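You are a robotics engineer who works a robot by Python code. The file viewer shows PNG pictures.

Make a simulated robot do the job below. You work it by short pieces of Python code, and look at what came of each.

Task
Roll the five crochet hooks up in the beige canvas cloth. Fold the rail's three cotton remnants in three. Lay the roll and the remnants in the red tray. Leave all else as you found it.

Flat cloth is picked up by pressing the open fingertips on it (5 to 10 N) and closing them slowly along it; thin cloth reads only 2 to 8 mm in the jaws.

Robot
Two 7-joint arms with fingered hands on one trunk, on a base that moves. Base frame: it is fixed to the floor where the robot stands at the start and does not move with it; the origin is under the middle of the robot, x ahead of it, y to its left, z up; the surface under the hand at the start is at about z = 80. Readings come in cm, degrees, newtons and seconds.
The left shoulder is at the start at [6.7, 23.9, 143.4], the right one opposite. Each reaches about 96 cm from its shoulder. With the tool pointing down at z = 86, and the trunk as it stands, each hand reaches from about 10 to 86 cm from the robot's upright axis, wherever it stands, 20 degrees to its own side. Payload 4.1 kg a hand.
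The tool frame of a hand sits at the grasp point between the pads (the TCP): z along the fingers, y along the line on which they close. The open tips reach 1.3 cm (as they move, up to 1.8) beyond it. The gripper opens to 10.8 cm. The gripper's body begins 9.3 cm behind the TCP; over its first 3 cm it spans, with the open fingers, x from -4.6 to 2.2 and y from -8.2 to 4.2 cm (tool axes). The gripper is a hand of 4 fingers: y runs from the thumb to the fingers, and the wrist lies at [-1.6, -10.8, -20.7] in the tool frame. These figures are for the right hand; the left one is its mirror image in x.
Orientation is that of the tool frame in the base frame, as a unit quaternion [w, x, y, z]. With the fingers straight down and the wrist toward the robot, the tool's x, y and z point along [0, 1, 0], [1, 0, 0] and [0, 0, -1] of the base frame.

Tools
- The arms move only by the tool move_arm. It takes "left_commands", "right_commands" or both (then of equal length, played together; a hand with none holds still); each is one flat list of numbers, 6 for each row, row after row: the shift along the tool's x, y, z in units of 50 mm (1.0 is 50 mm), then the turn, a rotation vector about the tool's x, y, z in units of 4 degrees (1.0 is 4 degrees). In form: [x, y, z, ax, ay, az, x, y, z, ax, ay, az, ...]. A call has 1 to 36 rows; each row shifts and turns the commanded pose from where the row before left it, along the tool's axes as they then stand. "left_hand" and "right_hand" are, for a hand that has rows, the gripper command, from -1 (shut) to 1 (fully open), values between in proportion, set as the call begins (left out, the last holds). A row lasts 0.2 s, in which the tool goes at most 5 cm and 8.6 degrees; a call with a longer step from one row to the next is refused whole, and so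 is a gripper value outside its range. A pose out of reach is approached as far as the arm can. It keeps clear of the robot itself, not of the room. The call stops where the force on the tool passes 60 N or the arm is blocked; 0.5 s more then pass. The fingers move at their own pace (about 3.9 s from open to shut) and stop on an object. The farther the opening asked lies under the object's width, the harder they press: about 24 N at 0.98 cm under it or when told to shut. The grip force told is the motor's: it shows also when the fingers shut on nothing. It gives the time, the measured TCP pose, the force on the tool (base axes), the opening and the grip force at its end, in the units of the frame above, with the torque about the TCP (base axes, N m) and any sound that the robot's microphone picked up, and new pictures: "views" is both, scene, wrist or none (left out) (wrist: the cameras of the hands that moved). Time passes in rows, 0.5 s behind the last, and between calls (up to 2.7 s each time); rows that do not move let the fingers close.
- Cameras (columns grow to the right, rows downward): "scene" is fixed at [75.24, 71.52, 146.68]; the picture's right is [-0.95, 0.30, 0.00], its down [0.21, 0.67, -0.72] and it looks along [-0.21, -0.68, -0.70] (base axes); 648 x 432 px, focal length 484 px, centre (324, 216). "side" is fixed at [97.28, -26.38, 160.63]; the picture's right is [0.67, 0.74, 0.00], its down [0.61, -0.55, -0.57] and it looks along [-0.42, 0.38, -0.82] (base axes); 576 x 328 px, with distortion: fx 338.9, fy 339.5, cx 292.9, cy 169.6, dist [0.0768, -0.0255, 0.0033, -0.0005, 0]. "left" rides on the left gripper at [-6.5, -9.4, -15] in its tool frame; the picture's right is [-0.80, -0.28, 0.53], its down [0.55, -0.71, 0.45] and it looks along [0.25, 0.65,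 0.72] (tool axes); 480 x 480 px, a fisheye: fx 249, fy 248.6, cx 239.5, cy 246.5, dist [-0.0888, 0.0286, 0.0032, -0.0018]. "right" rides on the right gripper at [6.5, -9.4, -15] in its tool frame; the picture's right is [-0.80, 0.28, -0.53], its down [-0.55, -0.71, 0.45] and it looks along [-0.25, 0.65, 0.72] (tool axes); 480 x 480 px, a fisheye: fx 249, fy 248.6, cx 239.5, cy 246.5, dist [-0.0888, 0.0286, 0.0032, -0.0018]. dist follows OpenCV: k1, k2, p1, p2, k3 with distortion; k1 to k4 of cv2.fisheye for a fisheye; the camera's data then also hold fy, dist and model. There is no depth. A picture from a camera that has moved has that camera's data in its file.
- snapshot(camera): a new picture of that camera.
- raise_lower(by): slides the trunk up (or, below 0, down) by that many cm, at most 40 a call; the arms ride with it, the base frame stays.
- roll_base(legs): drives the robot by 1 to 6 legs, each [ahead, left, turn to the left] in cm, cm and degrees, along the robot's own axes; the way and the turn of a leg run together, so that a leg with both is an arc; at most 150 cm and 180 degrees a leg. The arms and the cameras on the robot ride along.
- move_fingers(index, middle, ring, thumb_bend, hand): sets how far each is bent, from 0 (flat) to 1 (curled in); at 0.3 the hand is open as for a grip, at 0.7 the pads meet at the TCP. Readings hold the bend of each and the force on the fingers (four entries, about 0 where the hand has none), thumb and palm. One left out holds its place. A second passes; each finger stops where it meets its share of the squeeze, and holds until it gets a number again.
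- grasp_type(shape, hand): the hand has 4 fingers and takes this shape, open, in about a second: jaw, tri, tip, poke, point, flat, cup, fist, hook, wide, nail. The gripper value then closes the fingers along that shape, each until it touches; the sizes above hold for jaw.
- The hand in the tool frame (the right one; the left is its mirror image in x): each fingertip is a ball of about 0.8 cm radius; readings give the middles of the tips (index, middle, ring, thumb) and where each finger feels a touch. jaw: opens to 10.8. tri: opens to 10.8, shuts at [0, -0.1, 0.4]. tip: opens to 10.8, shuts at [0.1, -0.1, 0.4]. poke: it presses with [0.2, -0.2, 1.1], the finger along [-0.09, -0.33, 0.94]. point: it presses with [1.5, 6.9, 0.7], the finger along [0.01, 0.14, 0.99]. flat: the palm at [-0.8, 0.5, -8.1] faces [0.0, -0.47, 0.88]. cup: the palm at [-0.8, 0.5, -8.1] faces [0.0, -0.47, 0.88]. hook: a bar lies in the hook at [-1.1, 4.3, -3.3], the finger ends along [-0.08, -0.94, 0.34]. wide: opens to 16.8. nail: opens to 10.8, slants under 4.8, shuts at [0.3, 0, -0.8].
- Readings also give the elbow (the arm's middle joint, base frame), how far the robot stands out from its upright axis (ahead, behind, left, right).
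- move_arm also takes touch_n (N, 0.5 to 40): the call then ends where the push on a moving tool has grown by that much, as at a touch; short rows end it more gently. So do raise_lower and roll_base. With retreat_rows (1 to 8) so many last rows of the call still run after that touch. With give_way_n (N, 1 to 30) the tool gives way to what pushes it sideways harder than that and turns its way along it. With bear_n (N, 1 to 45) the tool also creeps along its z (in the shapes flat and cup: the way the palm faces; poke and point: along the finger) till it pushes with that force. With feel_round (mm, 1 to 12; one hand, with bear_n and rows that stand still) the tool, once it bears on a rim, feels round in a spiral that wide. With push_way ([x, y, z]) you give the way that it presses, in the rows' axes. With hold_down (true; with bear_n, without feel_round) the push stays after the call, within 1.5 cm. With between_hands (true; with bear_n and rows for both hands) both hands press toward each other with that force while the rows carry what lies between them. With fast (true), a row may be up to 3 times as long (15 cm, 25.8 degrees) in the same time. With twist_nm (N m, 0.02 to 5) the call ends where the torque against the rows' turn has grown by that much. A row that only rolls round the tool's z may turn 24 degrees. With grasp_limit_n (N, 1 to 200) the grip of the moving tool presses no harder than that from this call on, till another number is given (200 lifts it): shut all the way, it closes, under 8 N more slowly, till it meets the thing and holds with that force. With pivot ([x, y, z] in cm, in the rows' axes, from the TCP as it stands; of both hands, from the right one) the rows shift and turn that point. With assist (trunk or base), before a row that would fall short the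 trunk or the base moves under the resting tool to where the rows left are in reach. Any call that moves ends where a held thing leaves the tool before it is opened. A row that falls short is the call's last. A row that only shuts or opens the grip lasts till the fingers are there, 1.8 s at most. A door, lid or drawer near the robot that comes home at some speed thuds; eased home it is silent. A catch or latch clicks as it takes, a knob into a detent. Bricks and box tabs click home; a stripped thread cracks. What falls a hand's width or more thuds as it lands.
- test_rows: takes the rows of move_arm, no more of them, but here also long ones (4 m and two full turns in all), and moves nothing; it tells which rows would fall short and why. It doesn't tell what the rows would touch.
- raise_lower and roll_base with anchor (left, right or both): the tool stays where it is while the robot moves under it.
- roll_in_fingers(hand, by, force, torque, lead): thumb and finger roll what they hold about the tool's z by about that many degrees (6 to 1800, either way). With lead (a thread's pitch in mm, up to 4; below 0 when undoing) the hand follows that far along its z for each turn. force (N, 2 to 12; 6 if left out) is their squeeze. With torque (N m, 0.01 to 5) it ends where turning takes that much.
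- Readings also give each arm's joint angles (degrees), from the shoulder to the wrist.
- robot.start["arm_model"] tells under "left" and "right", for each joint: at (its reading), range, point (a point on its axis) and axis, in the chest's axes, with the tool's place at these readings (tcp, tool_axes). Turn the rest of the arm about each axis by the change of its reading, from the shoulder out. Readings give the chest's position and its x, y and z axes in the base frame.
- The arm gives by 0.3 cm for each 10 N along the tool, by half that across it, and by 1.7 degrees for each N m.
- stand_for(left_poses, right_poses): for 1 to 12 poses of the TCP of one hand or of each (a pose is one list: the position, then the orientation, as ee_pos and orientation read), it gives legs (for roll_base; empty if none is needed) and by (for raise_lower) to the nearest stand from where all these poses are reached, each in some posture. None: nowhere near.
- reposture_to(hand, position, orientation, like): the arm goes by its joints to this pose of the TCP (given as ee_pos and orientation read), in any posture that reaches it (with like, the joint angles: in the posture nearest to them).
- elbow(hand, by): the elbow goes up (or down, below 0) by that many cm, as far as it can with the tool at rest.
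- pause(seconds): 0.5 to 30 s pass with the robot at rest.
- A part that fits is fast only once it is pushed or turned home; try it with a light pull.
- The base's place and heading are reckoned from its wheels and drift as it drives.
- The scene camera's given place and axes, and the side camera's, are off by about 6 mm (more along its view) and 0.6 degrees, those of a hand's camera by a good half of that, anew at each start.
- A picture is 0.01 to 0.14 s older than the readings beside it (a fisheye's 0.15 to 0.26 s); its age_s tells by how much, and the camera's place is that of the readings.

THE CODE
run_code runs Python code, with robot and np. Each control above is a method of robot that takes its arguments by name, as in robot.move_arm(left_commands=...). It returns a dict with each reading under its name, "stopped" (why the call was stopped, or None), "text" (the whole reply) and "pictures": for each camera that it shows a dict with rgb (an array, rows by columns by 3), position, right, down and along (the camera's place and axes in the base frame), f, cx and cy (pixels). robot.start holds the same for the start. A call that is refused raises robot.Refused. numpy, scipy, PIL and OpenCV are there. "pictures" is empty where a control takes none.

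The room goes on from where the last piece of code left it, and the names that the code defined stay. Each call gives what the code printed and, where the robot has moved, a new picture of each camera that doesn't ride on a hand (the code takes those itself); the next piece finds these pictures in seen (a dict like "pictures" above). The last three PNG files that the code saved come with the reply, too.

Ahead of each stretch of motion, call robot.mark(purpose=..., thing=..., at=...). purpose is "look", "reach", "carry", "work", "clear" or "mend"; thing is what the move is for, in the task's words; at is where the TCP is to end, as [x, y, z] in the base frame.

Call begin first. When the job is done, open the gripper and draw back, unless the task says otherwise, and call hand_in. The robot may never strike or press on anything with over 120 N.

Request:
begin()

```text
The code runs in /workdir/runs/start0.
clock: 0.0
left_ee_pos: [47.02, 23.71, 97.04]
left_orientation: [0.0, 0.707, 0.707, 0.0]
left_wrist_force: [0.0, 0.0, 0.0]
left_ft_torque: [0.0, 0.0, 0.0]
left_grip_width: 10.76
left_grip_force: 0.1
left_shape: jaw
left_bend: [0.3, 0.3, 0.3, 0.3]
left_finger forces: [0.0, 0.0, 0.0, 0.1, 0.0, 0.1]
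left_fingertips: [[-0.95, 6.12, 0.41], [0.99, 6.15, 0.44], [2.9, 6.24, 0.0], [0.73, -6.04, 0.17]]
left_joint angles: [-7.0, 13.2, -20.0, 125.4, -3.5, -79.7, 22.4]
left_elbow: [5.0, 31.7, 105.8]
right_ee_pos: [56.92, -31.99, 96.99]
right_orientation: [0.0, 0.707, 0.707, 0.0]
right_wrist_force: [0.0, 0.0, 0.0]
right_ft_torque: [0.0, 0.0, 0.0]
right_grip_width: 10.78
right_grip_force: 0.0
right_shape: jaw
right_bend: [0.3, 0.3, 0.3, 0.3]
right_finger forces: [0.0, 0.0, 0.0, 0.0, 0.0, 0.1]
right_fingertips: [[0.86, 6.15, 0.4], [-1.0, 6.22, 0.44], [-2.82, 6.19, -0.05], [-0.75, -6.12, 0.2]]
right_joint angles: [5.2, 15.2, -5.9, 110.6, 8.9, -77.0, 12.4]
right_elbow: [13.8, -33.5, 106.7]
trunk travel left (down, up): [-94.0, 0.0]
robot x, y, heading: [0.01, -0.19, 0.0]
stands out: [65.0, 29.0, 38.0, 40.0]
chest position: [0.33, -0.03, 143.31]
chest axes: [[1.0, 0.0, -0.0023], [0.0, 1.0, 0.0002], [0.0023, -0.0002, 1.0]]
at 0 s; pictures: scene, side
```

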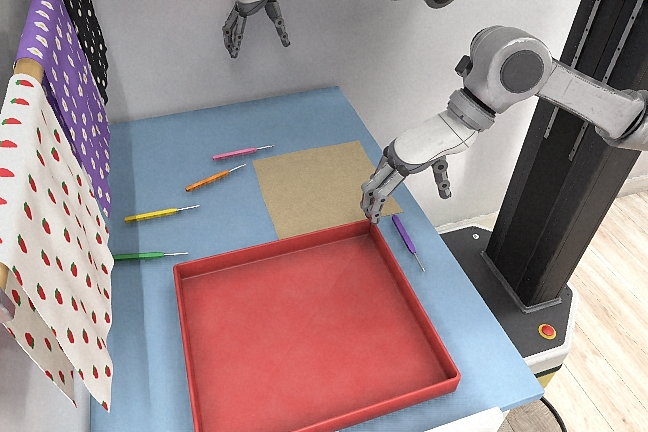

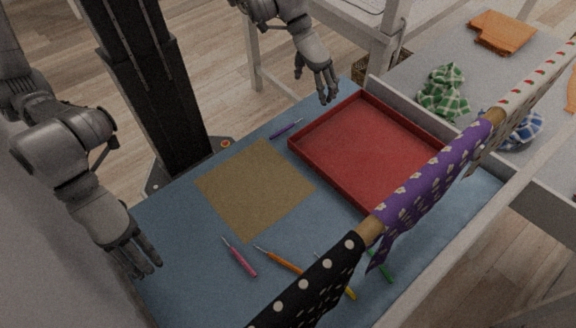

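```python
import numpy as np, cv2
from PIL import Image
print(robot.start.keys())
print(robot.start['pictures'].keys())
for k,v in robot.start['pictures'].items():
    print(k,{a:b for a,b in v.items() if a!='rgb'})
print(robot.start['arm_model'])
def save(p,name,sc=2):
    im=Image.fromarray(p['rgb'] if isinstance(p,dict) else p)
    im=im.resize((im.width*sc,im.height*sc),Image.LANCZOS); im.save(name)
r=robot.snapshot(camera='left'); print(r.keys()); L0=r['pictures']['left']; print({a:b for a,b in L0.items() if a!='rgb'})
r=robot.snapshot(camera='right'); R0=r['pictures']['right']
save(L0,'l.png');save(R0,'r.png');save(robot.start['pictures']['scene'],'s.png')
```

```text
dict_keys(['stopped', 'text', 'clock', 'left_ee_pos', 'left_orientation', 'left_wrist_force', 'left_ft_torque', 'left_grip_width', 'left_grip_force', 'left_shape', 'left_bend', 'left_finger forces', 'left_fingertips', 'left_joint angles', 'left_elbow', 'right_ee_pos', 'right_orientation', 'right_wrist_force', 'right_ft_torque', 'right_grip_width', 'right_grip_force', 'right_shape', 'right_bend', 'right_finger forces', 'right_fingertips', 'right_joint angles', 'right_elbow', 'trunk travel left (down, up)', 'robot x, y, heading', 'stands out', 'chest position', 'chest axes', 'pictures', 'arm_model'])
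dict_keys(['scene', 'right', 'left', 'side'])
scene {'position': array([ 75.24,  71.52, 146.68]), 'right': array([-0.954 ,  0.2998,  0.    ]), 'down': array([ 0.2094,  0.6664, -0.7156]), 'along': array([-0.2145, -0.6827, -0.6985]), 'f': 484.1, 'cx': 324.0, 'cy': 216.0, 'age_s': 0.04}
right {'position': array([ 47.54, -25.6 , 111.91]), 'right': array([ 0.2827, -0.7973,  0.5333]), 'down': array([-0.706 , -0.5493, -0.447 ]), 'along': array([ 0.6494, -0.2501, -0.7182]), 'f': 249.0, 'cx': 239.5, 'cy': 246.5, 'fy': 248.6, 'dist': array([-0.0888,  0.0286,  0.0032, -0.0018]), 'model': 'fisheye', 'age_s': 0.232}
left {'position': array([ 37.66,  17.24, 112.01]), 'right': array([-0.2836, -0.7981, -0.5316]), 'down': array([-0.7052,  0.5492, -0.4485]), 'along': array([ 0.6499,  0.2477, -0.7186]), 'f': 249.0, 'cx': 239.5, 'cy': 246.5, 'fy': 248.6, 'dist': array([-0.0888,  0.0286,  0.0032, -0.0018]), 'model': 'fisheye', 'age_s': 0.174}
side {'position': array([ 97.28, -26.38, 160.63]), 'right': array([0.6691, 0.7431, 0.    ]), 'down': array([ 0.6105, -0.5497, -0.5702]), 'along': array([-0.4238,  0.3816, -0.8215]), 'f': 338.9, 'cx': 292.9, 'cy': 169.6, 'fy': 339.5, 'dist': array([ 0.0768, -0.0255,  0.0033, -0.0005,  0.    ]), 'model': 'radial', 'age_s': 0.041}
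{'left': {'at': [-6.99, 13.22, -19.95, 125.36, -3.46, -79.69, 22.37], 'range': [[-66.0, 170.0], [-23.0, 147.0], [-147.0, 147.0], [2.0, 144.0], [-164.0, 164.0], [-115.0, 115.0], [-172.0, 172.0]], 'point': [[6.67, 16.6, 0.04], [6.41, 23.95, 0.05], [5.04, 26.55, -11.05], [4.8, 31.67, -37.54], [14.99, 27.76, -36.06], [35.66, 25.38, -25.39], [38.99, 25.38, -29.77]], 'axis': [[0.0007, -0.9554, -0.2953], [0.9928, 0.0359, -0.114], [0.1192, -0.2263, 0.9667], [-0.3304, -0.9272, -0.1763], [-0.8326, 0.3743, -0.4083], [-0.3029, -0.9248, -0.23], [-0.6053, 0.0003, 0.796]], 'slides': [False, False, False, False, False, False, False], 'tcp': [46.57, 23.76, -46.04], 'tool_axes': [[0.0, 1.0, -0.0003], [1.0, 0.0, 0.0044], [0.0044, -0.0003, -1.0]]}, 'right': {'at': [5.24, 15.18, -5.88, 110.61, 8.95, -76.99, 12.39], 'range': [[-66.0, 170.0], [-23.0, 147.0], [-147.0, 147.0], [2.0, 144.0], [-164.0, 164.0], [-115.0, 115.0], [-172.0, 172.0]], 'point': [[6.67, -16.53, 0.05], [6.87, -23.89, 0.06], [7.95, -26.89, -10.98], [13.57, -33.48, -36.53], [24.39, -31.9, -35.11], [45.57, -33.56, -25.36], [48.9, -33.56, -29.74]], 'axis': [[-0.0007, -0.9553, 0.2957], [-0.9956, -0.027, -0.0896], [0.0935, -0.2608, -0.9608], [0.1045, -0.9572, 0.27], [0.8938, 0.2095, 0.3964], [0.1711, -0.9766, 0.1303], [0.605, -0.0002, -0.7962]], 'slides': [False, False, False, False, False, False, False], 'tcp': [56.48, -31.95, -46.02], 'tool_axes': [[-0.0002, 1.0, -0.0005], [1.0, 0.0003, 0.004], [0.004, -0.0005, -1.0]]}}
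dict_keys(['stopped', 'text', 'taken', 'pictures'])
{'position': array([ 37.66,  17.24, 112.01]), 'right': array([-0.2836, -0.7981, -0.5316]), 'down': array([-0.7052,  0.5492, -0.4485]), 'along': array([ 0.6499,  0.2477, -0.7186]), 'f': 249.0, 'cx': 239.5, 'cy': 246.5, 'fy': 248.6, 'dist': array([-0.0888,  0.0286,  0.0032, -0.0018]), 'model': 'fisheye', 'age_s': 0.174}
at 0 s; pictures: l.png, r.png, s.png
```

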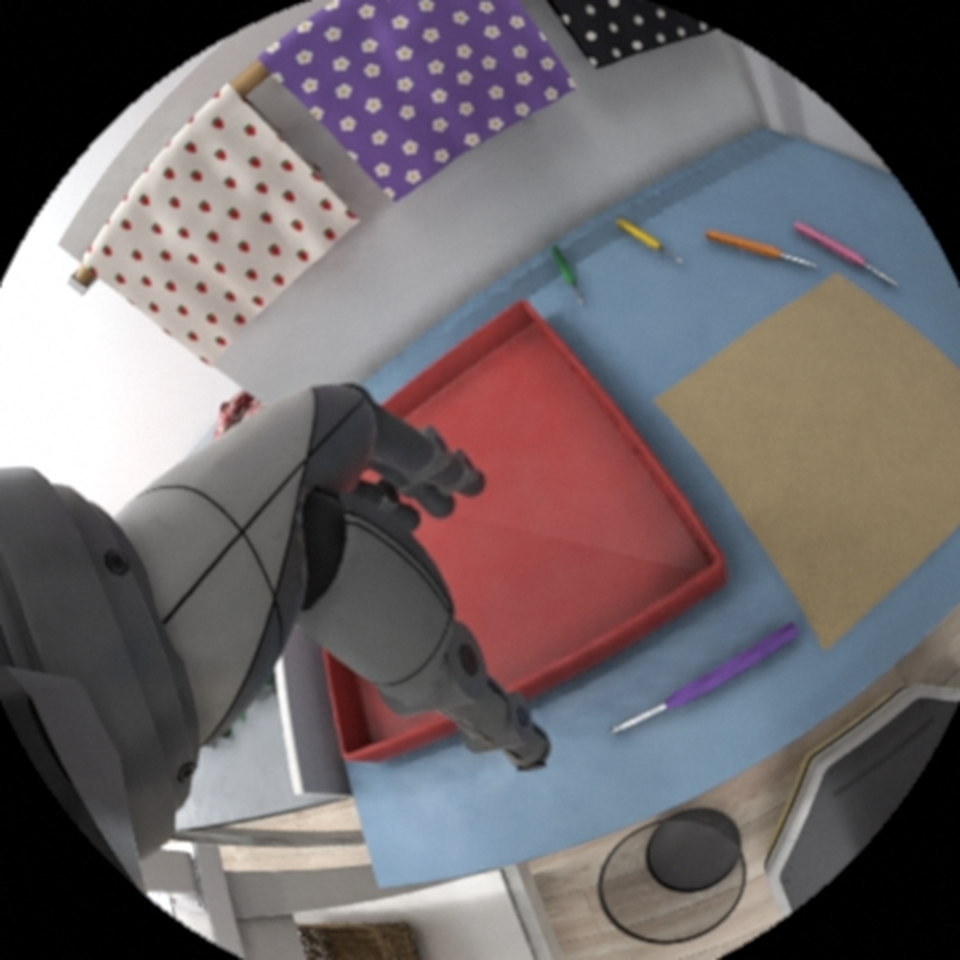

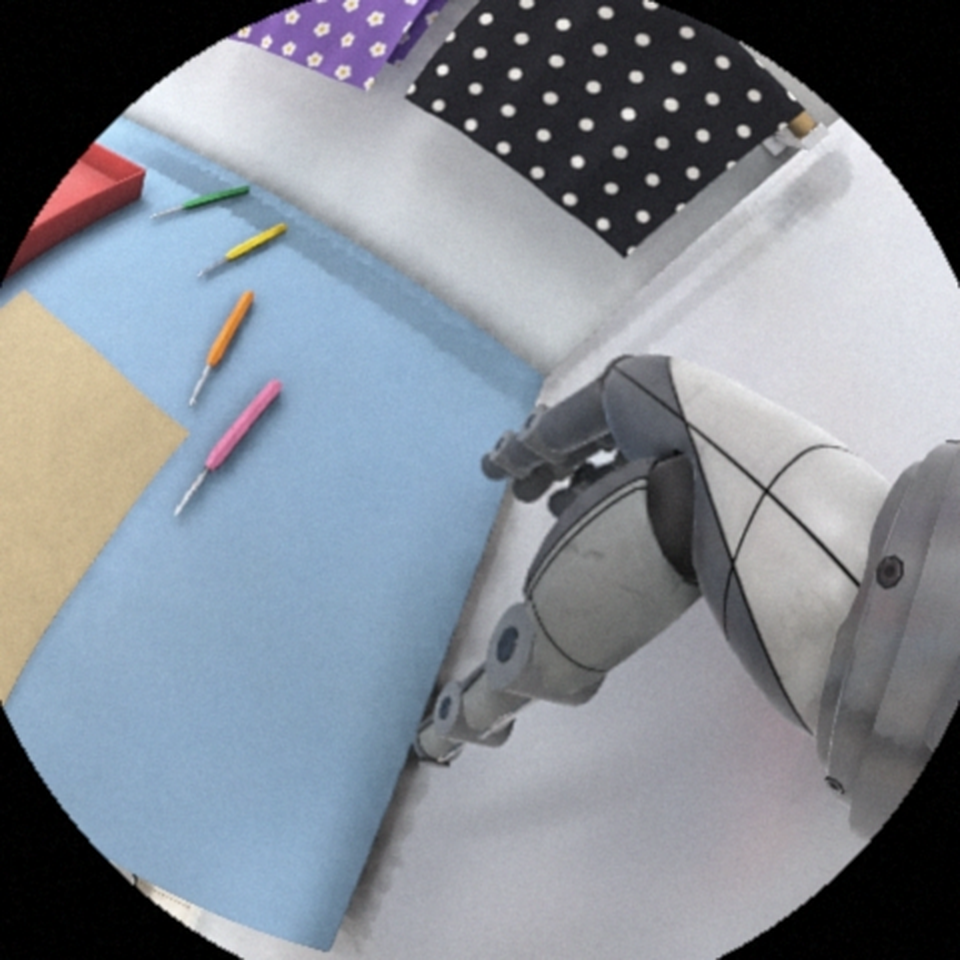

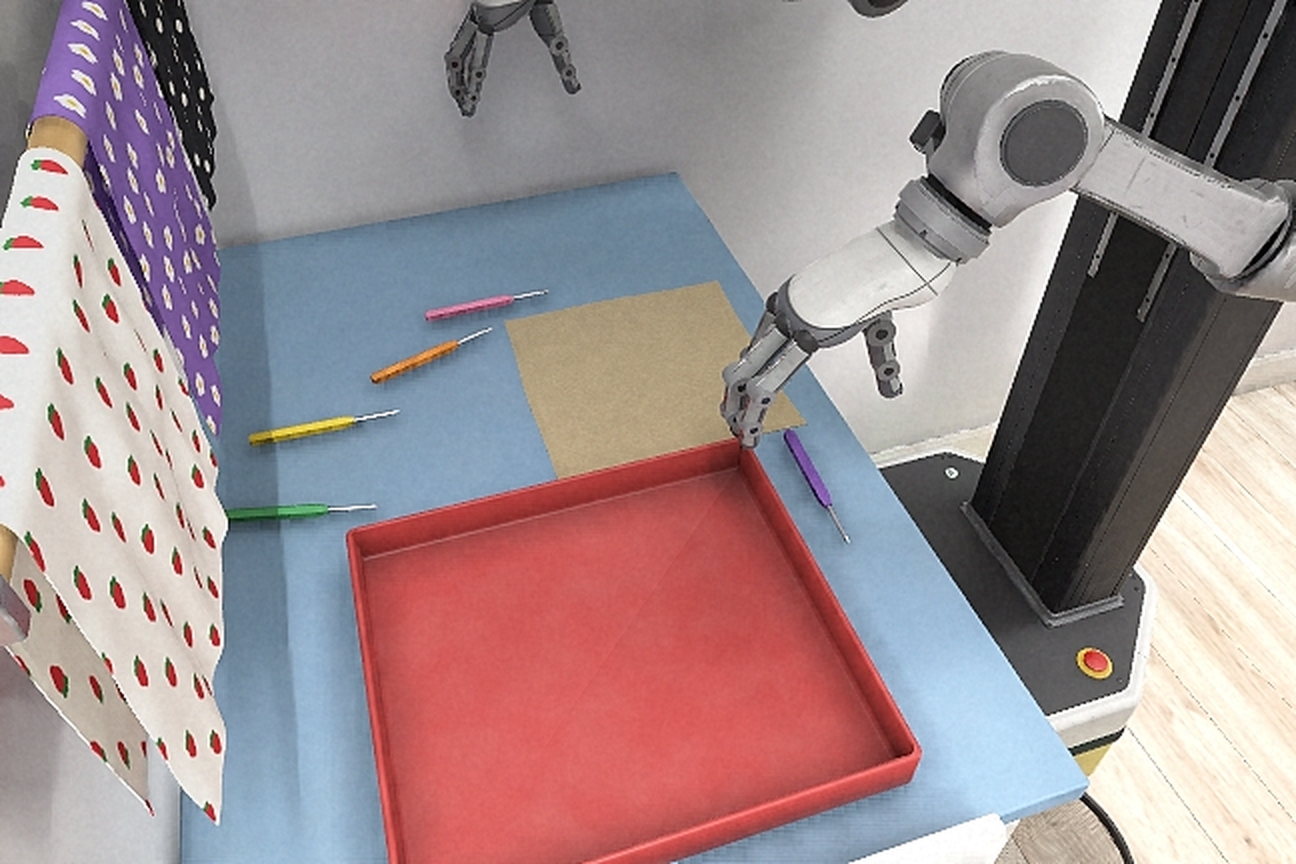

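```python
from scipy.spatial.transform import Rotation as Rot
def proj(p,X):
    X=np.asarray(X,float); d=X-p['position']
    x=d@p['right']; y=d@p['down']; z=d@p['along']
    f=p['f']; fy=p.get('fy',f); m=p.get('model')
    if m=='fisheye':
        r=np.hypot(x,y)+1e-12; th=np.arctan2(r,z); k=p['dist']
        td=th*(1+k[0]*th**2+k[1]*th**4+k[2]*th**6+k[3]*th**8)
        u=f*td*x/r+p['cx']; v=fy*td*y/r+p['cy']
        u=np.where(th>1.3,-1e4,u)
    else:
        a=x/z;b=y/z
        if m=='radial':
            k=p['dist']; r2=a*a+b*b; g=1+k[0]*r2+k[1]*r2**2+k[4]*r2**3
            a,b=a*g+2*k[2]*a*b+k[3]*(r2+2*a*a), b*g+k[2]*(r2+2*b*b)+2*k[3]*a*b
        u=f*a+p['cx'];v=fy*b+p['cy']
        u=np.where(z<=0,-1e4,u)
    return np.stack([u,v],-1)
def ray(p,uv):
    f=p['f']; fy=p.get('fy',f); m=p.get('model')
    pt=np.array([[uv]],float); K=np.array([[f,0,p['cx']],[0,fy,p['cy']],[0,0,1]],float)
    if m=='fisheye':
        a=(uv[0]-p['cx'])/f;b=(uv[1]-p['cy'])/fy; td=np.hypot(a,b)+1e-12; k=p['dist']; th=td
        for _ in range(30):
            g=th*(1+k[0]*th**2+k[1]*th**4+k[2]*th**6+k[3]*th**8)-td
            dg=1+3*k[0]*th**2+5*k[1]*th**4+7*k[2]*th**6+9*k[3]*th**8
            th-=g/dg
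        d=np.array([np.sin(th)*a/td,np.sin(th)*b/td,np.cos(th)])
    else:
        q=cv2.undistortPoints(pt,K,p['dist'] if m=='radial' else None)[0,0]; d=np.array([q[0],q[1],1])
    d=d[0]*p['right']+d[1]*p['down']+d[2]*p['along']
    return d/np.linalg.norm(d)
def onz(p,uv,z=80):
    d=ray(p,uv); return p['position']+d*(z-p['position'][2])/d[2]
def onx(p,uv,x):
    d=ray(p,uv); return p['position']+d*(x-p['position'][0])/d[0]
def tri(*obs):
    A=np.zeros((3,3));b=np.zeros(3)
    for p,uv in obs:
        d=ray(p,uv);M=np.eye(3)-np.outer(d,d);A+=M;b+=M@p['position']
    X=np.linalg.solve(A,b)
    return X.round(2),[round(float(np.linalg.norm(np.cross(X-p['position'],ray(p,uv)))),2) for p,uv in obs]
def ortho(p,name=None,z=80,xr=(20,95),yr=(-50,60),s=10,grid=5):
    # up = +x, left = +y
    xs=np.arange(xr[1],xr[0],-1/s); ys=np.arange(yr[1],yr[0],-1/s)
    Y,X=np.meshgrid(ys,xs); P=np.stack([X,Y,np.full_like(X,z)],-1)
    uv=proj(p,P).astype(np.float32)
    im=cv2.remap(p['rgb'],uv[...,0],uv[...,1],cv2.INTER_CUBIC)
    im=np.ascontiguousarray(im)
    if grid:
        ov=im.copy()
        for x in np.arange(np.ceil(xr[0]/grid)*grid,xr[1],grid):
            r=int(round((xr[1]-x)*s)); cv2.line(ov,(0,r),(im.shape[1],r),(255,255,255),1); cv2.putText(im,'%g'%x,(2,r-2),0,0.4,(255,255,0),1);cv2.putText(ov,'%g'%x,(2,r-2),0,0.4,(255,255,0),1)
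        for y in np.arange(np.ceil(yr[0]/grid)*grid,yr[1],grid):
            c=int(round((yr[1]-y)*s)); cv2.line(ov,(c,0),(c,im.shape[0]),(255,255,255),1); cv2.putText(im,'%g'%y,(c+2,12),0,0.4,(255,255,0),1);cv2.putText(ov,'%g'%y,(c+2,12),0,0.4,(255,255,0),1)
        im=cv2.addWeighted(ov,0.3,im,0.7,0)
    if name: Image.fromarray(im).save(name)
    return im
S0=robot.start['pictures']['scene'];D0=robot.start['pictures']['side']
ortho(S0,'o1.png');ortho(L0,'o2.png');ortho(R0,'o3.png')
```

```text
at 0 s; pictures: o1.png, o2.png, o3.png
```

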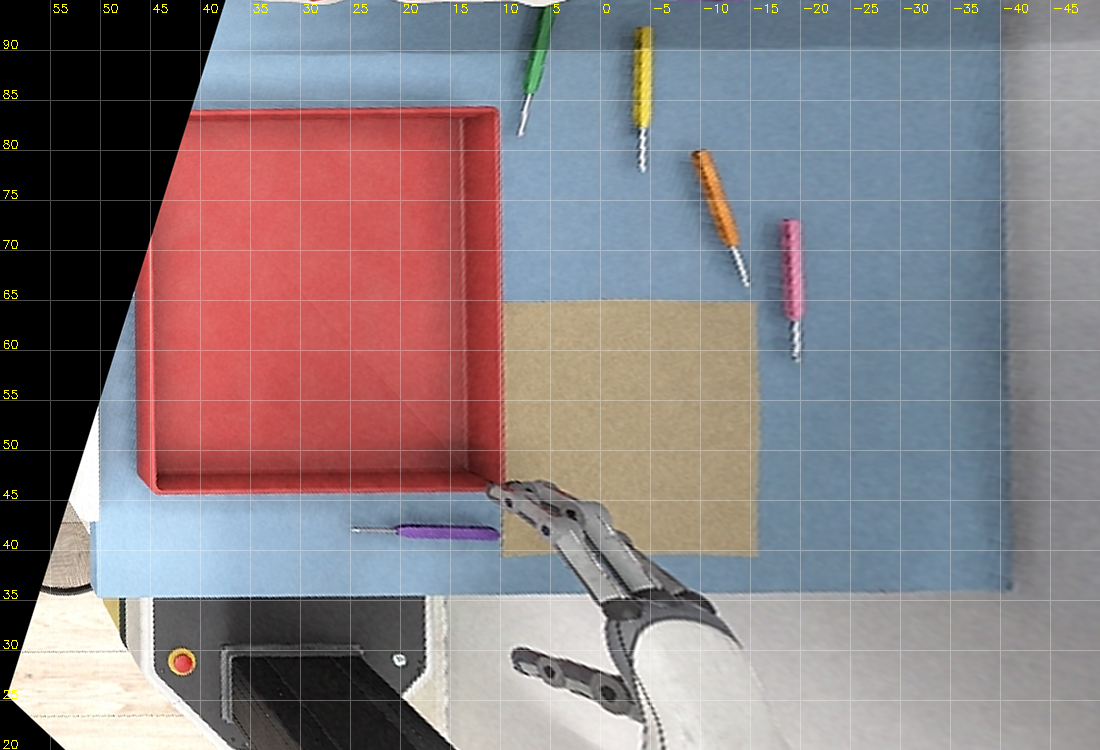

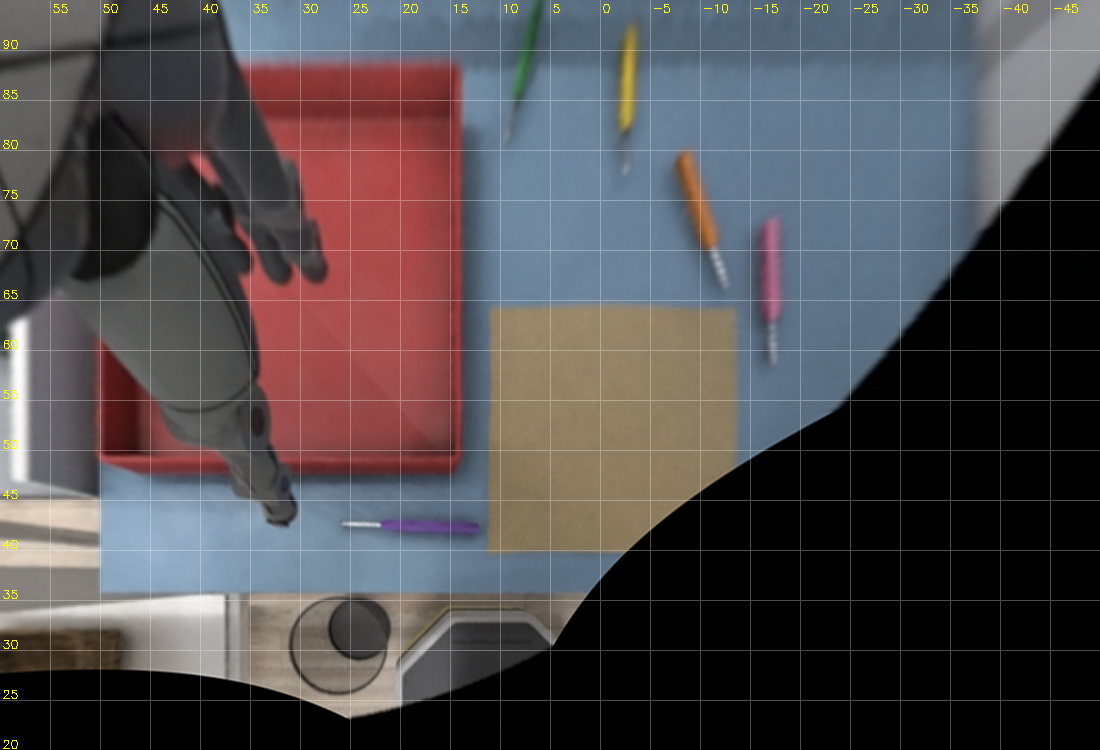

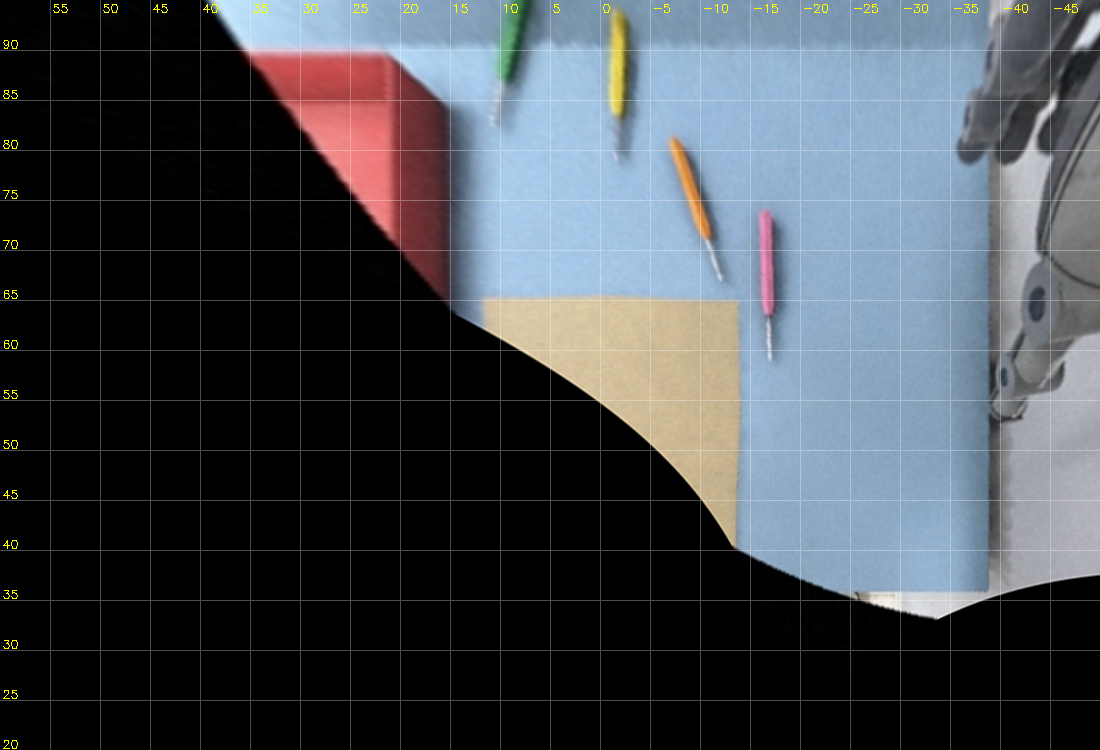

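```python
save(D0,'d.png',3)
ortho(D0,'o1.png',xr=(20,110))
def crop(p,box,name,sc=4):
    im=Image.fromarray(p['rgb'][box[1]:box[3],box[0]:box[2]]); im=im.resize((im.width*sc,im.height*sc),Image.BICUBIC)
    a=np.ascontiguousarray(np.array(im))
    st=10 if (box[2]-box[0])<150 else 20
    for u in range(int(np.ceil(box[0]/st)*st),box[2],st):
        c=int((u-box[0]+0.5)*sc); cv2.line(a,(c,0),(c,8),(0,255,0),1); cv2.putText(a,str(u),(c-10,20),0,0.35,(0,255,0),1)
    for v in range(int(np.ceil(box[1]/st)*st),box[3],st):
        c=int((v-box[1]+0.5)*sc); cv2.line(a,(0,c),(8,c),(0,255,0),1); cv2.putText(a,str(v),(10,c+4),0,0.35,(0,255,0),1)
    Image.fromarray(a).save(name)
crop(L0,(0,0,400,220),'c1.png',4)
```

```text
at 0 s; pictures: d.png, o1.png, c1.png
```

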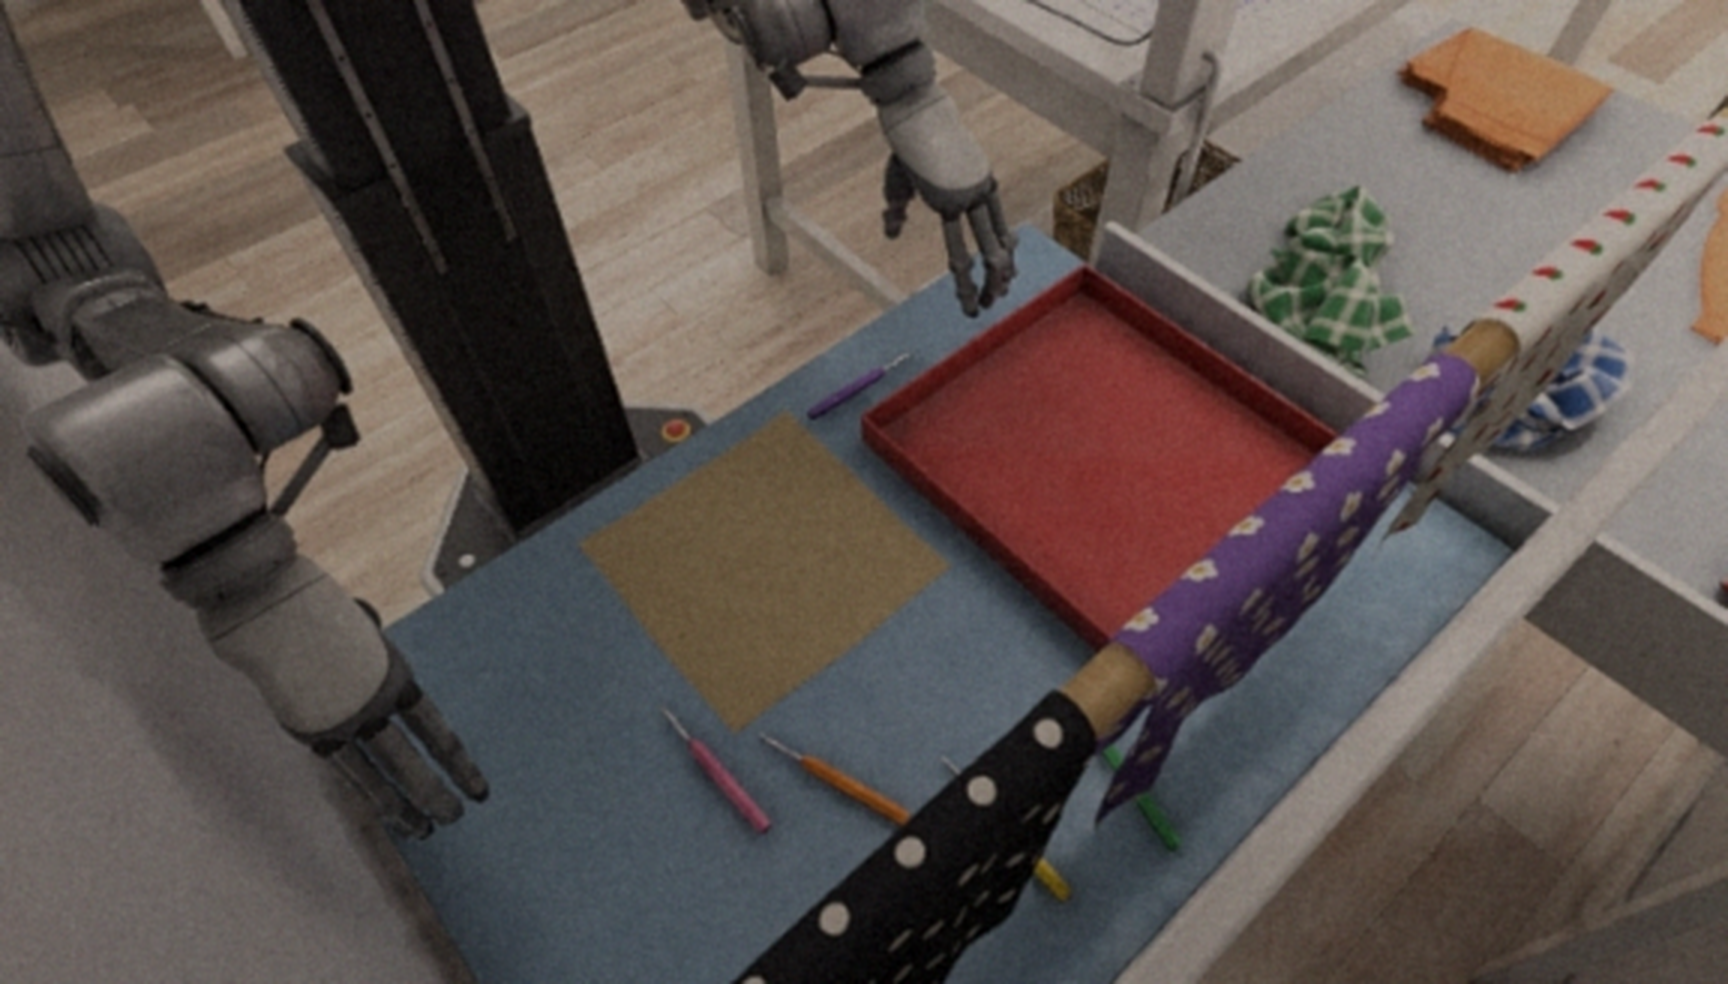

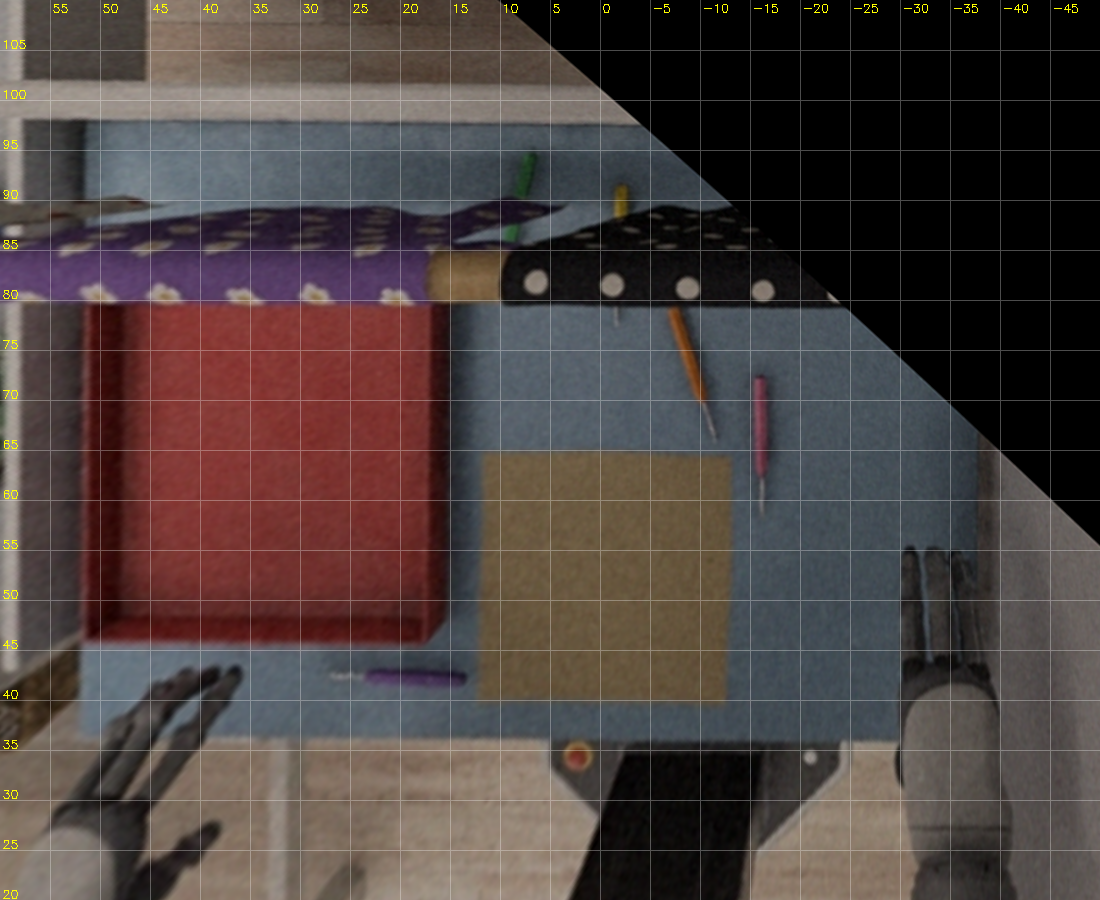

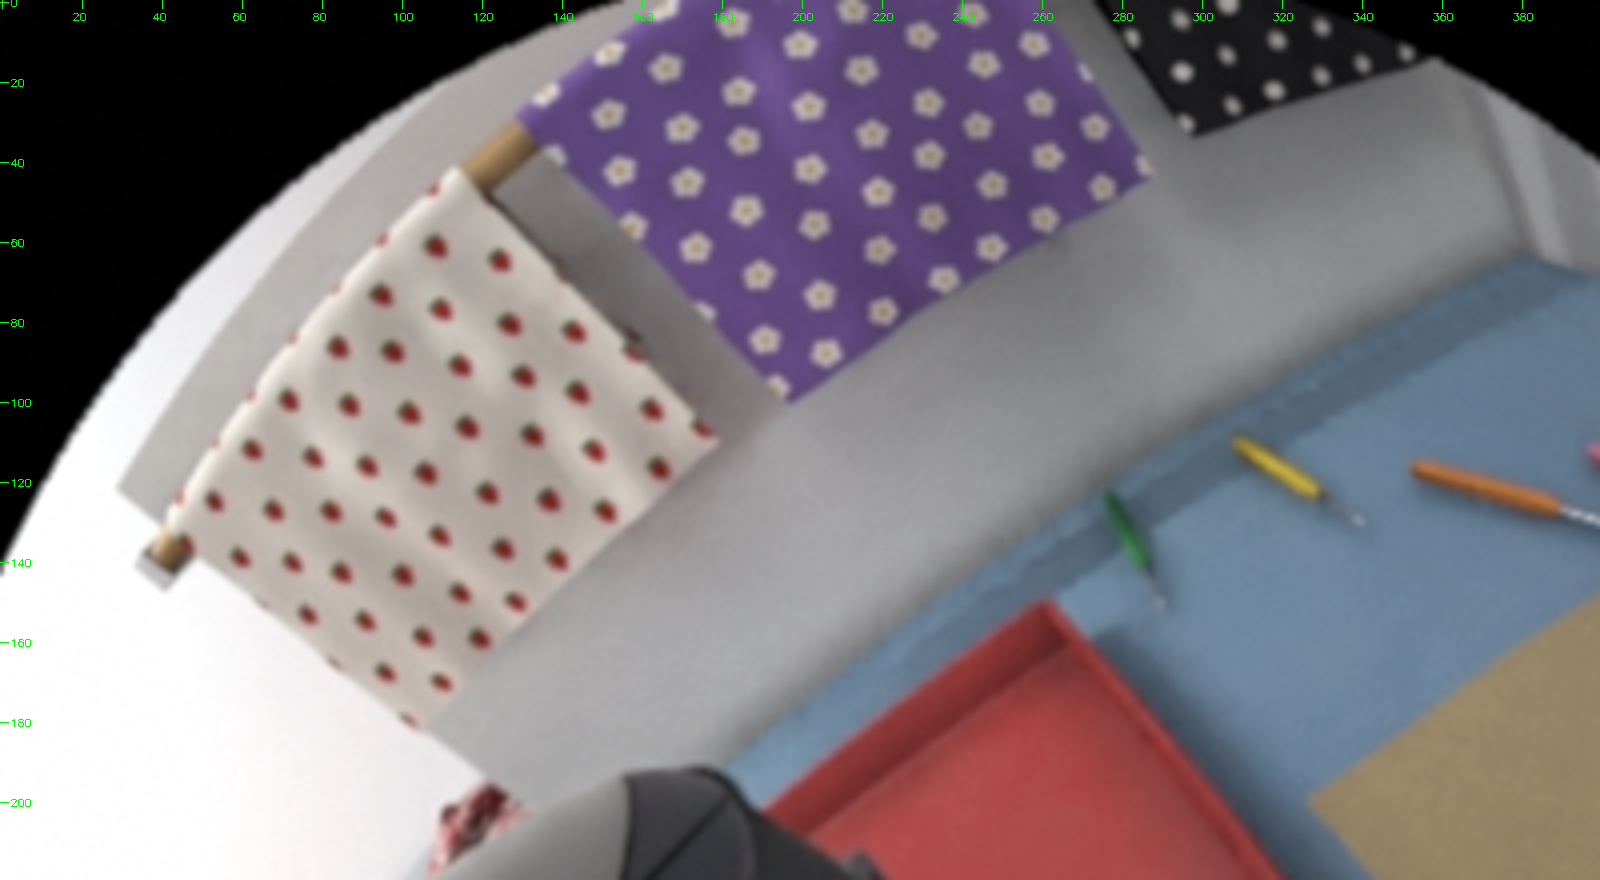

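```python
def snap(cam,n=3):
    ps=[robot.snapshot(camera=cam)['pictures'][cam] for _ in range(n)]
    p=dict(ps[-1]); p['rgb']=np.mean([q['rgb'] for q in ps],0).astype(np.uint8); return p
S0=snap('scene',4);D0=snap('side',6);L0=snap('left');R0=snap('right')
crop(S0,(0,0,300,432),'c1.png',3)
crop(R0,(0,0,480,280),'c2.png',3)
D1=dict(D0);D1['rgb']=np.clip(D0['rgb']*1.5,0,255).astype(np.uint8)
crop(D1,(180,50,576,328),'c3.png',4)
```

```text
at 0 s; pictures: c1.png, c2.png, c3.png
```

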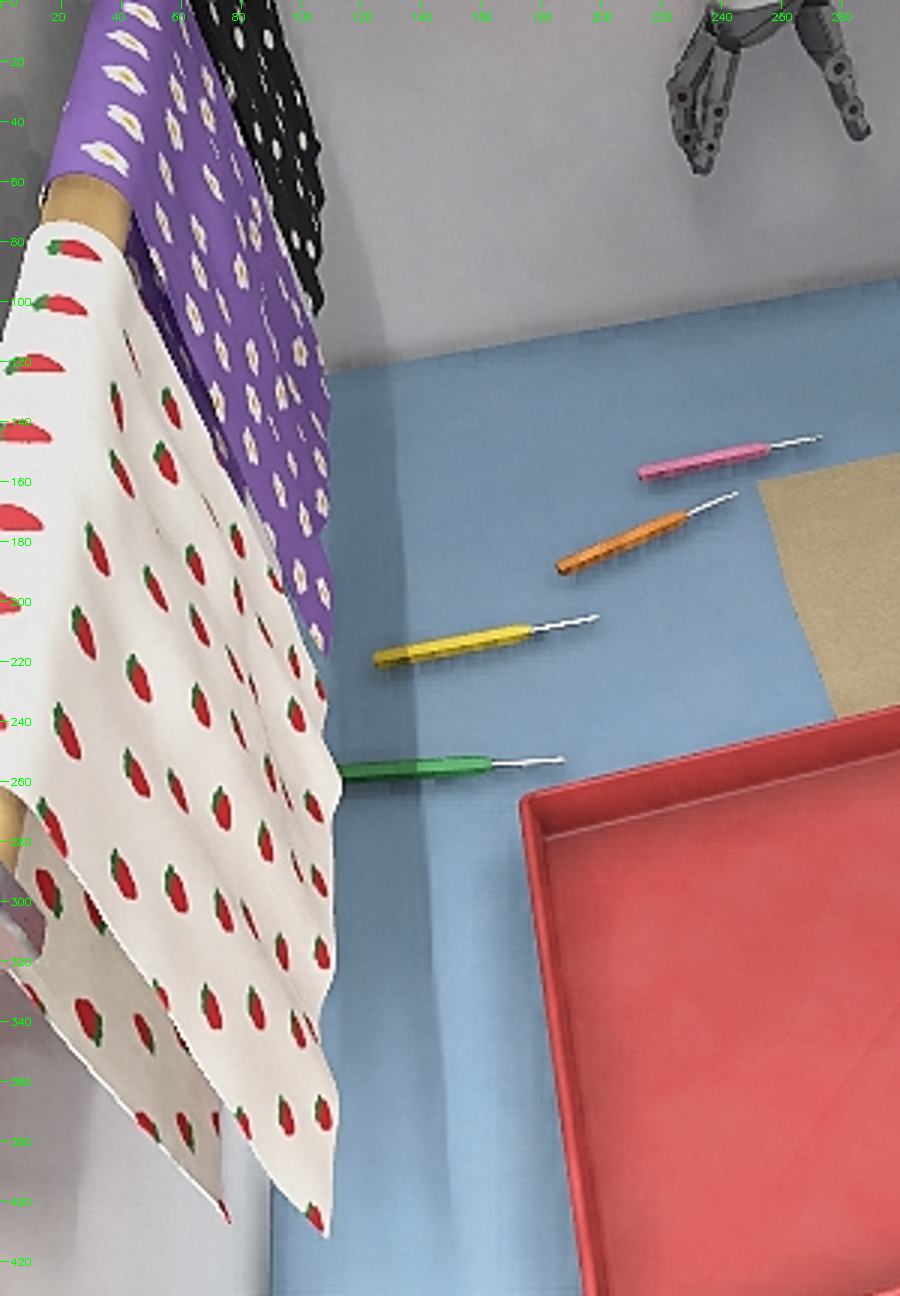

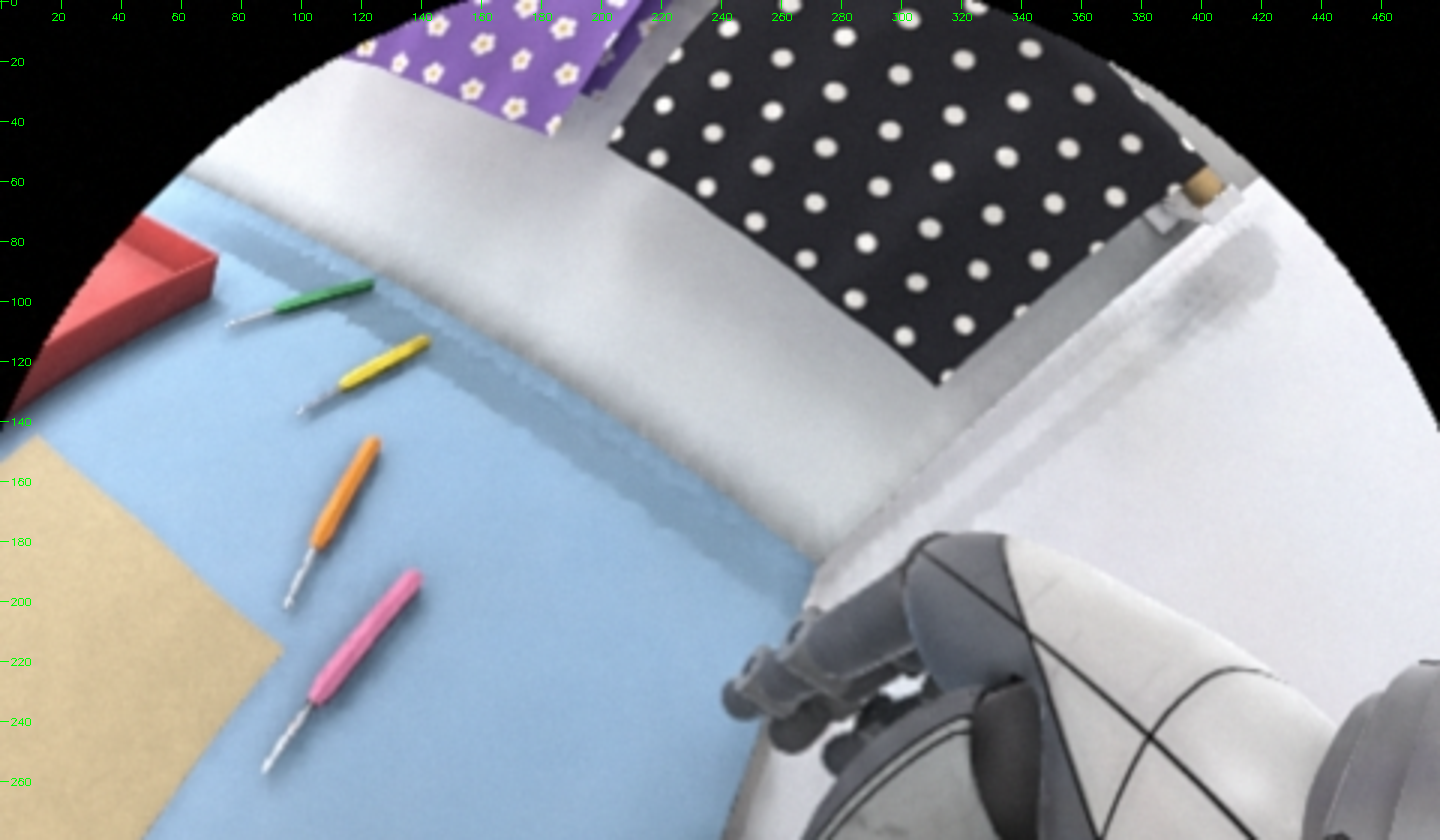

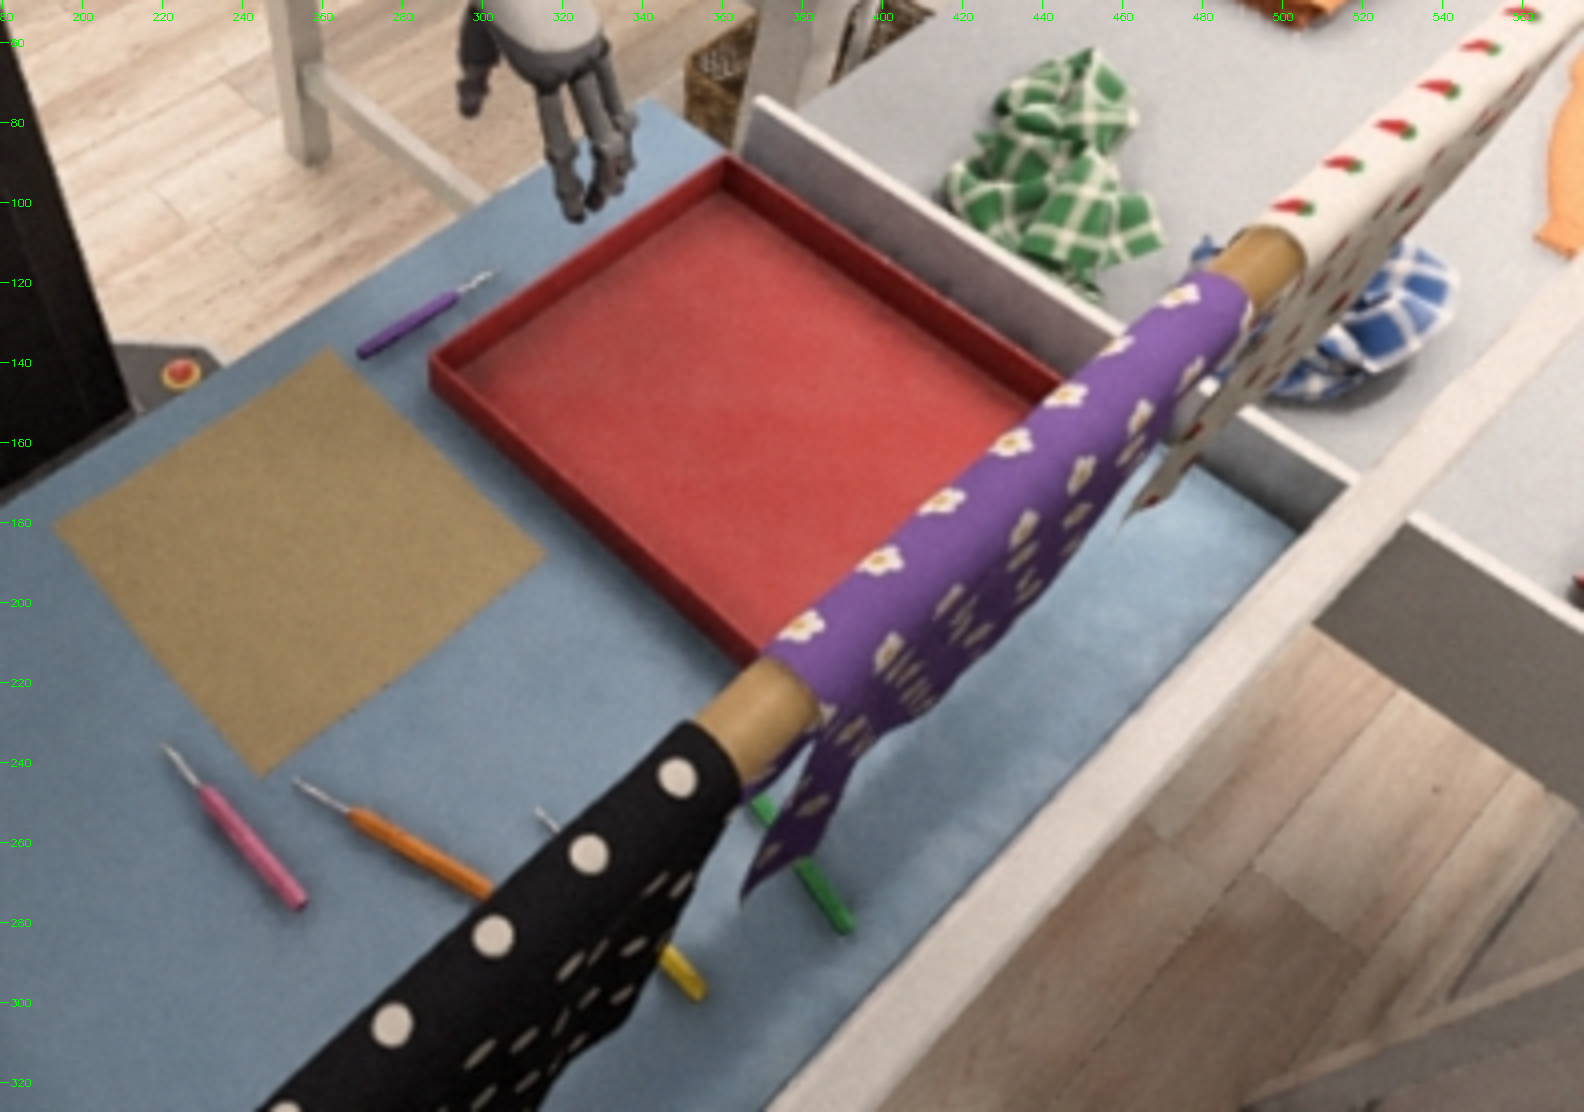

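```python
from scipy.optimize import least_squares
def cv_(d,sc,b=(0,0)): return {k:(b[0]+v[0]/sc-0.5,b[1]+v[1]/sc-0.5) for k,v in d.items()}
oS={**cv_(dict(pb=(640,474),pn=(770,449),pt=(822,437),ob=(558,569),on=(687,516),ot=(738,493),yb=(375,660),yn=(532,630),yt=(598,618),gn=(492,764),gt=(565,760),cfr=(758,481),tfr=(521,797),sbl=(328,1238),ubl=(328,655)),3),
    **cv_(dict(cnr=(718,282),cnl=(806,425),vb=(788,432),vn=(828,506),vt=(848,543),tnl=(919,750),Tnr=(678,172),Tnl=(1088,783),rth=(572,86),lth=(890,390)),2)}
oR={**cv_(dict(pb=(416,572),pn=(313,702),pt=(264,773),ob=(375,437),on=(316,549),ot=(286,608),yb=(430,340),yn=(340,386),yt=(298,413),gb=(374,284),gn=(275,309),gt=(226,325),cfr=(285,652),cfl=(38,434),tfr=(218,257),kbl=(607,145),ubr=(552,137)),3),**cv_(dict(Tnr=(330,951)),2)}
oD=cv_(dict(pb=(303,907),pn=(204,788),pt=(163,744),on=(351,815),ot=(293,779),yb=(702,997),yt=(537,809),gb=(849,932),cnr=(52,525),cfr=(262,778),cfl=(547,552),cnl=(329,345),vb=(358,356),vn=(458,295),vt=(495,272),tnr=(430,355),tnl=(727,153),Tnl=(650,98),lth=(470,105)),4,(180,50))
oL={**cv_(dict(pb=(795,226),pn=(862,262),pt=(898,286),ob=(706,234),on=(780,255),ot=(817,267),yb=(617,221),yn=(660,247),yt=(682,262),gb=(555,246),gn=(573,286),gt=(582,304),cfr=(836,273),cfl=(654,400),cnl=(827,651),vb=(797,629),vn=(667,704),vt=(611,732),tfr=(524,300),tnr=(726,570),tnl=(345,760),Tnl=(379,887)),2),
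    **cv_(dict(sbl=(425,731),ubl=(789,404),ubr=(1153,177),kbl=(1193,138)),4)}
cams=[S0,D0,L0,R0];obs=[oS,oD,oL,oR]
def adj(p,w):
    q=dict(p);R=Rot.from_rotvec(np.radians(w[3:])).as_matrix()
    q['position']=p['position']+w[:3]
    for k in('right','down','along'): q[k]=R@p[k]
    return q
def tool(r,h):
    q=r[h+'_orientation']; return np.array(r[h+'_ee_pos'],float),Rot.from_quat([q[1],q[2],q[3],q[0]])
st=robot.start
fixed={}
for h,k in(('left','lth'),('right','rth')):
    p,R=tool(st,h); fixed[k]=p+R.apply(st[h+'_fingertips'][3])
names=sorted({k for o in obs for k in o if sum(k in oo for oo in obs)>=2 and k not in fixed})
X0=np.array([tri(*[(c,o[k]) for c,o in zip(cams,obs) if k in o])[0] for k in names])
def res(x):
    W=x[:24].reshape(4,6);zt=x[24];X=dict(zip(names,x[25:].reshape(-1,3)));X.update(fixed);r=[]
    for i,(c,o) in enumerate(zip(cams,obs)):
        q=adj(c,W[i]); s=1 if i<2 else 0.55
        r+=list(W[i][:3]/(0.5*s))+list(W[i][3:]/(0.5*s))
        for k,uv in o.items():
            if k in X: r+=list((proj(q,X[k])-uv)/(0.7 if k not in fixed else 1.5))
    for k in names:
        if k[0]=='c' : r.append((X[k][2]-zt-0.1)/0.1)
        if k[0]=='T' : r.append((X[k][2]-zt)/0.1)
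    return np.array(r)
sol=least_squares(res,np.r_[np.zeros(24),80,X0.ravel()],loss='soft_l1')
W=sol.x[:24].reshape(4,6);print(W.round(2),sol.x[24],np.sqrt(np.mean(sol.fun**2)))
P=dict(zip(names,sol.x[25:].reshape(-1,3)))
for k in names: print(k,P[k].round(2))
Sc,Dc,Lc,Rc=[adj(c,w) for c,w in zip(cams,W)]
```

```text
[[-0.08 -0.51 -0.28  0.39 -0.22 -0.45]
 [ 0.19 -0.27  0.25 -0.23  0.02  0.64]
 [-0.02 -0.08  0.65  0.05 -0.05 -0.09]
 [-0.    0.14 -0.29 -0.24  0.32  0.04]] 80.08731777291226 0.4972565046948129
Tnl [35.85 50.65 80.06]
Tnr [ 35.92 -38.72  80.08]
cfl [64.61 10.76 80.23]
cfr [ 64.39 -14.02  80.19]
cnl [39.62 11.02 80.18]
cnr [ 39.58 -13.67  80.19]
gb [94.53  5.85 80.94]
gn [85.13  8.31 80.7 ]
gt [80.94  9.34 80.73]
kbl [ 88.8   -9.34 101.56]
ob [79.4  -8.01 80.91]
on [ 70.16 -11.27  80.64]
ot [ 66.06 -12.61  80.71]
pb [ 72.61 -16.77  80.85]
pn [ 62.86 -17.07  80.76]
pt [ 58.54 -17.32  80.58]
sbl [ 88.75  45.98 100.63]
tfr [83.29 14.27 83.87]
tnl [47.83 46.37 84.18]
tnr [47.52 14.44 83.55]
ubl [ 88.65  18.13 100.29]
ubr [ 88.91  -5.83 100.39]
vb [42.08 12.04 80.69]
vn [42.58 21.78 80.81]
vt [42.67 25.96 80.58]
yb [91.54 -3.   80.81]
yn [81.71 -2.6  80.86]
yt [77.49 -2.55 80.77]
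at 0 s; pictures: none, as the robot has not moved
```

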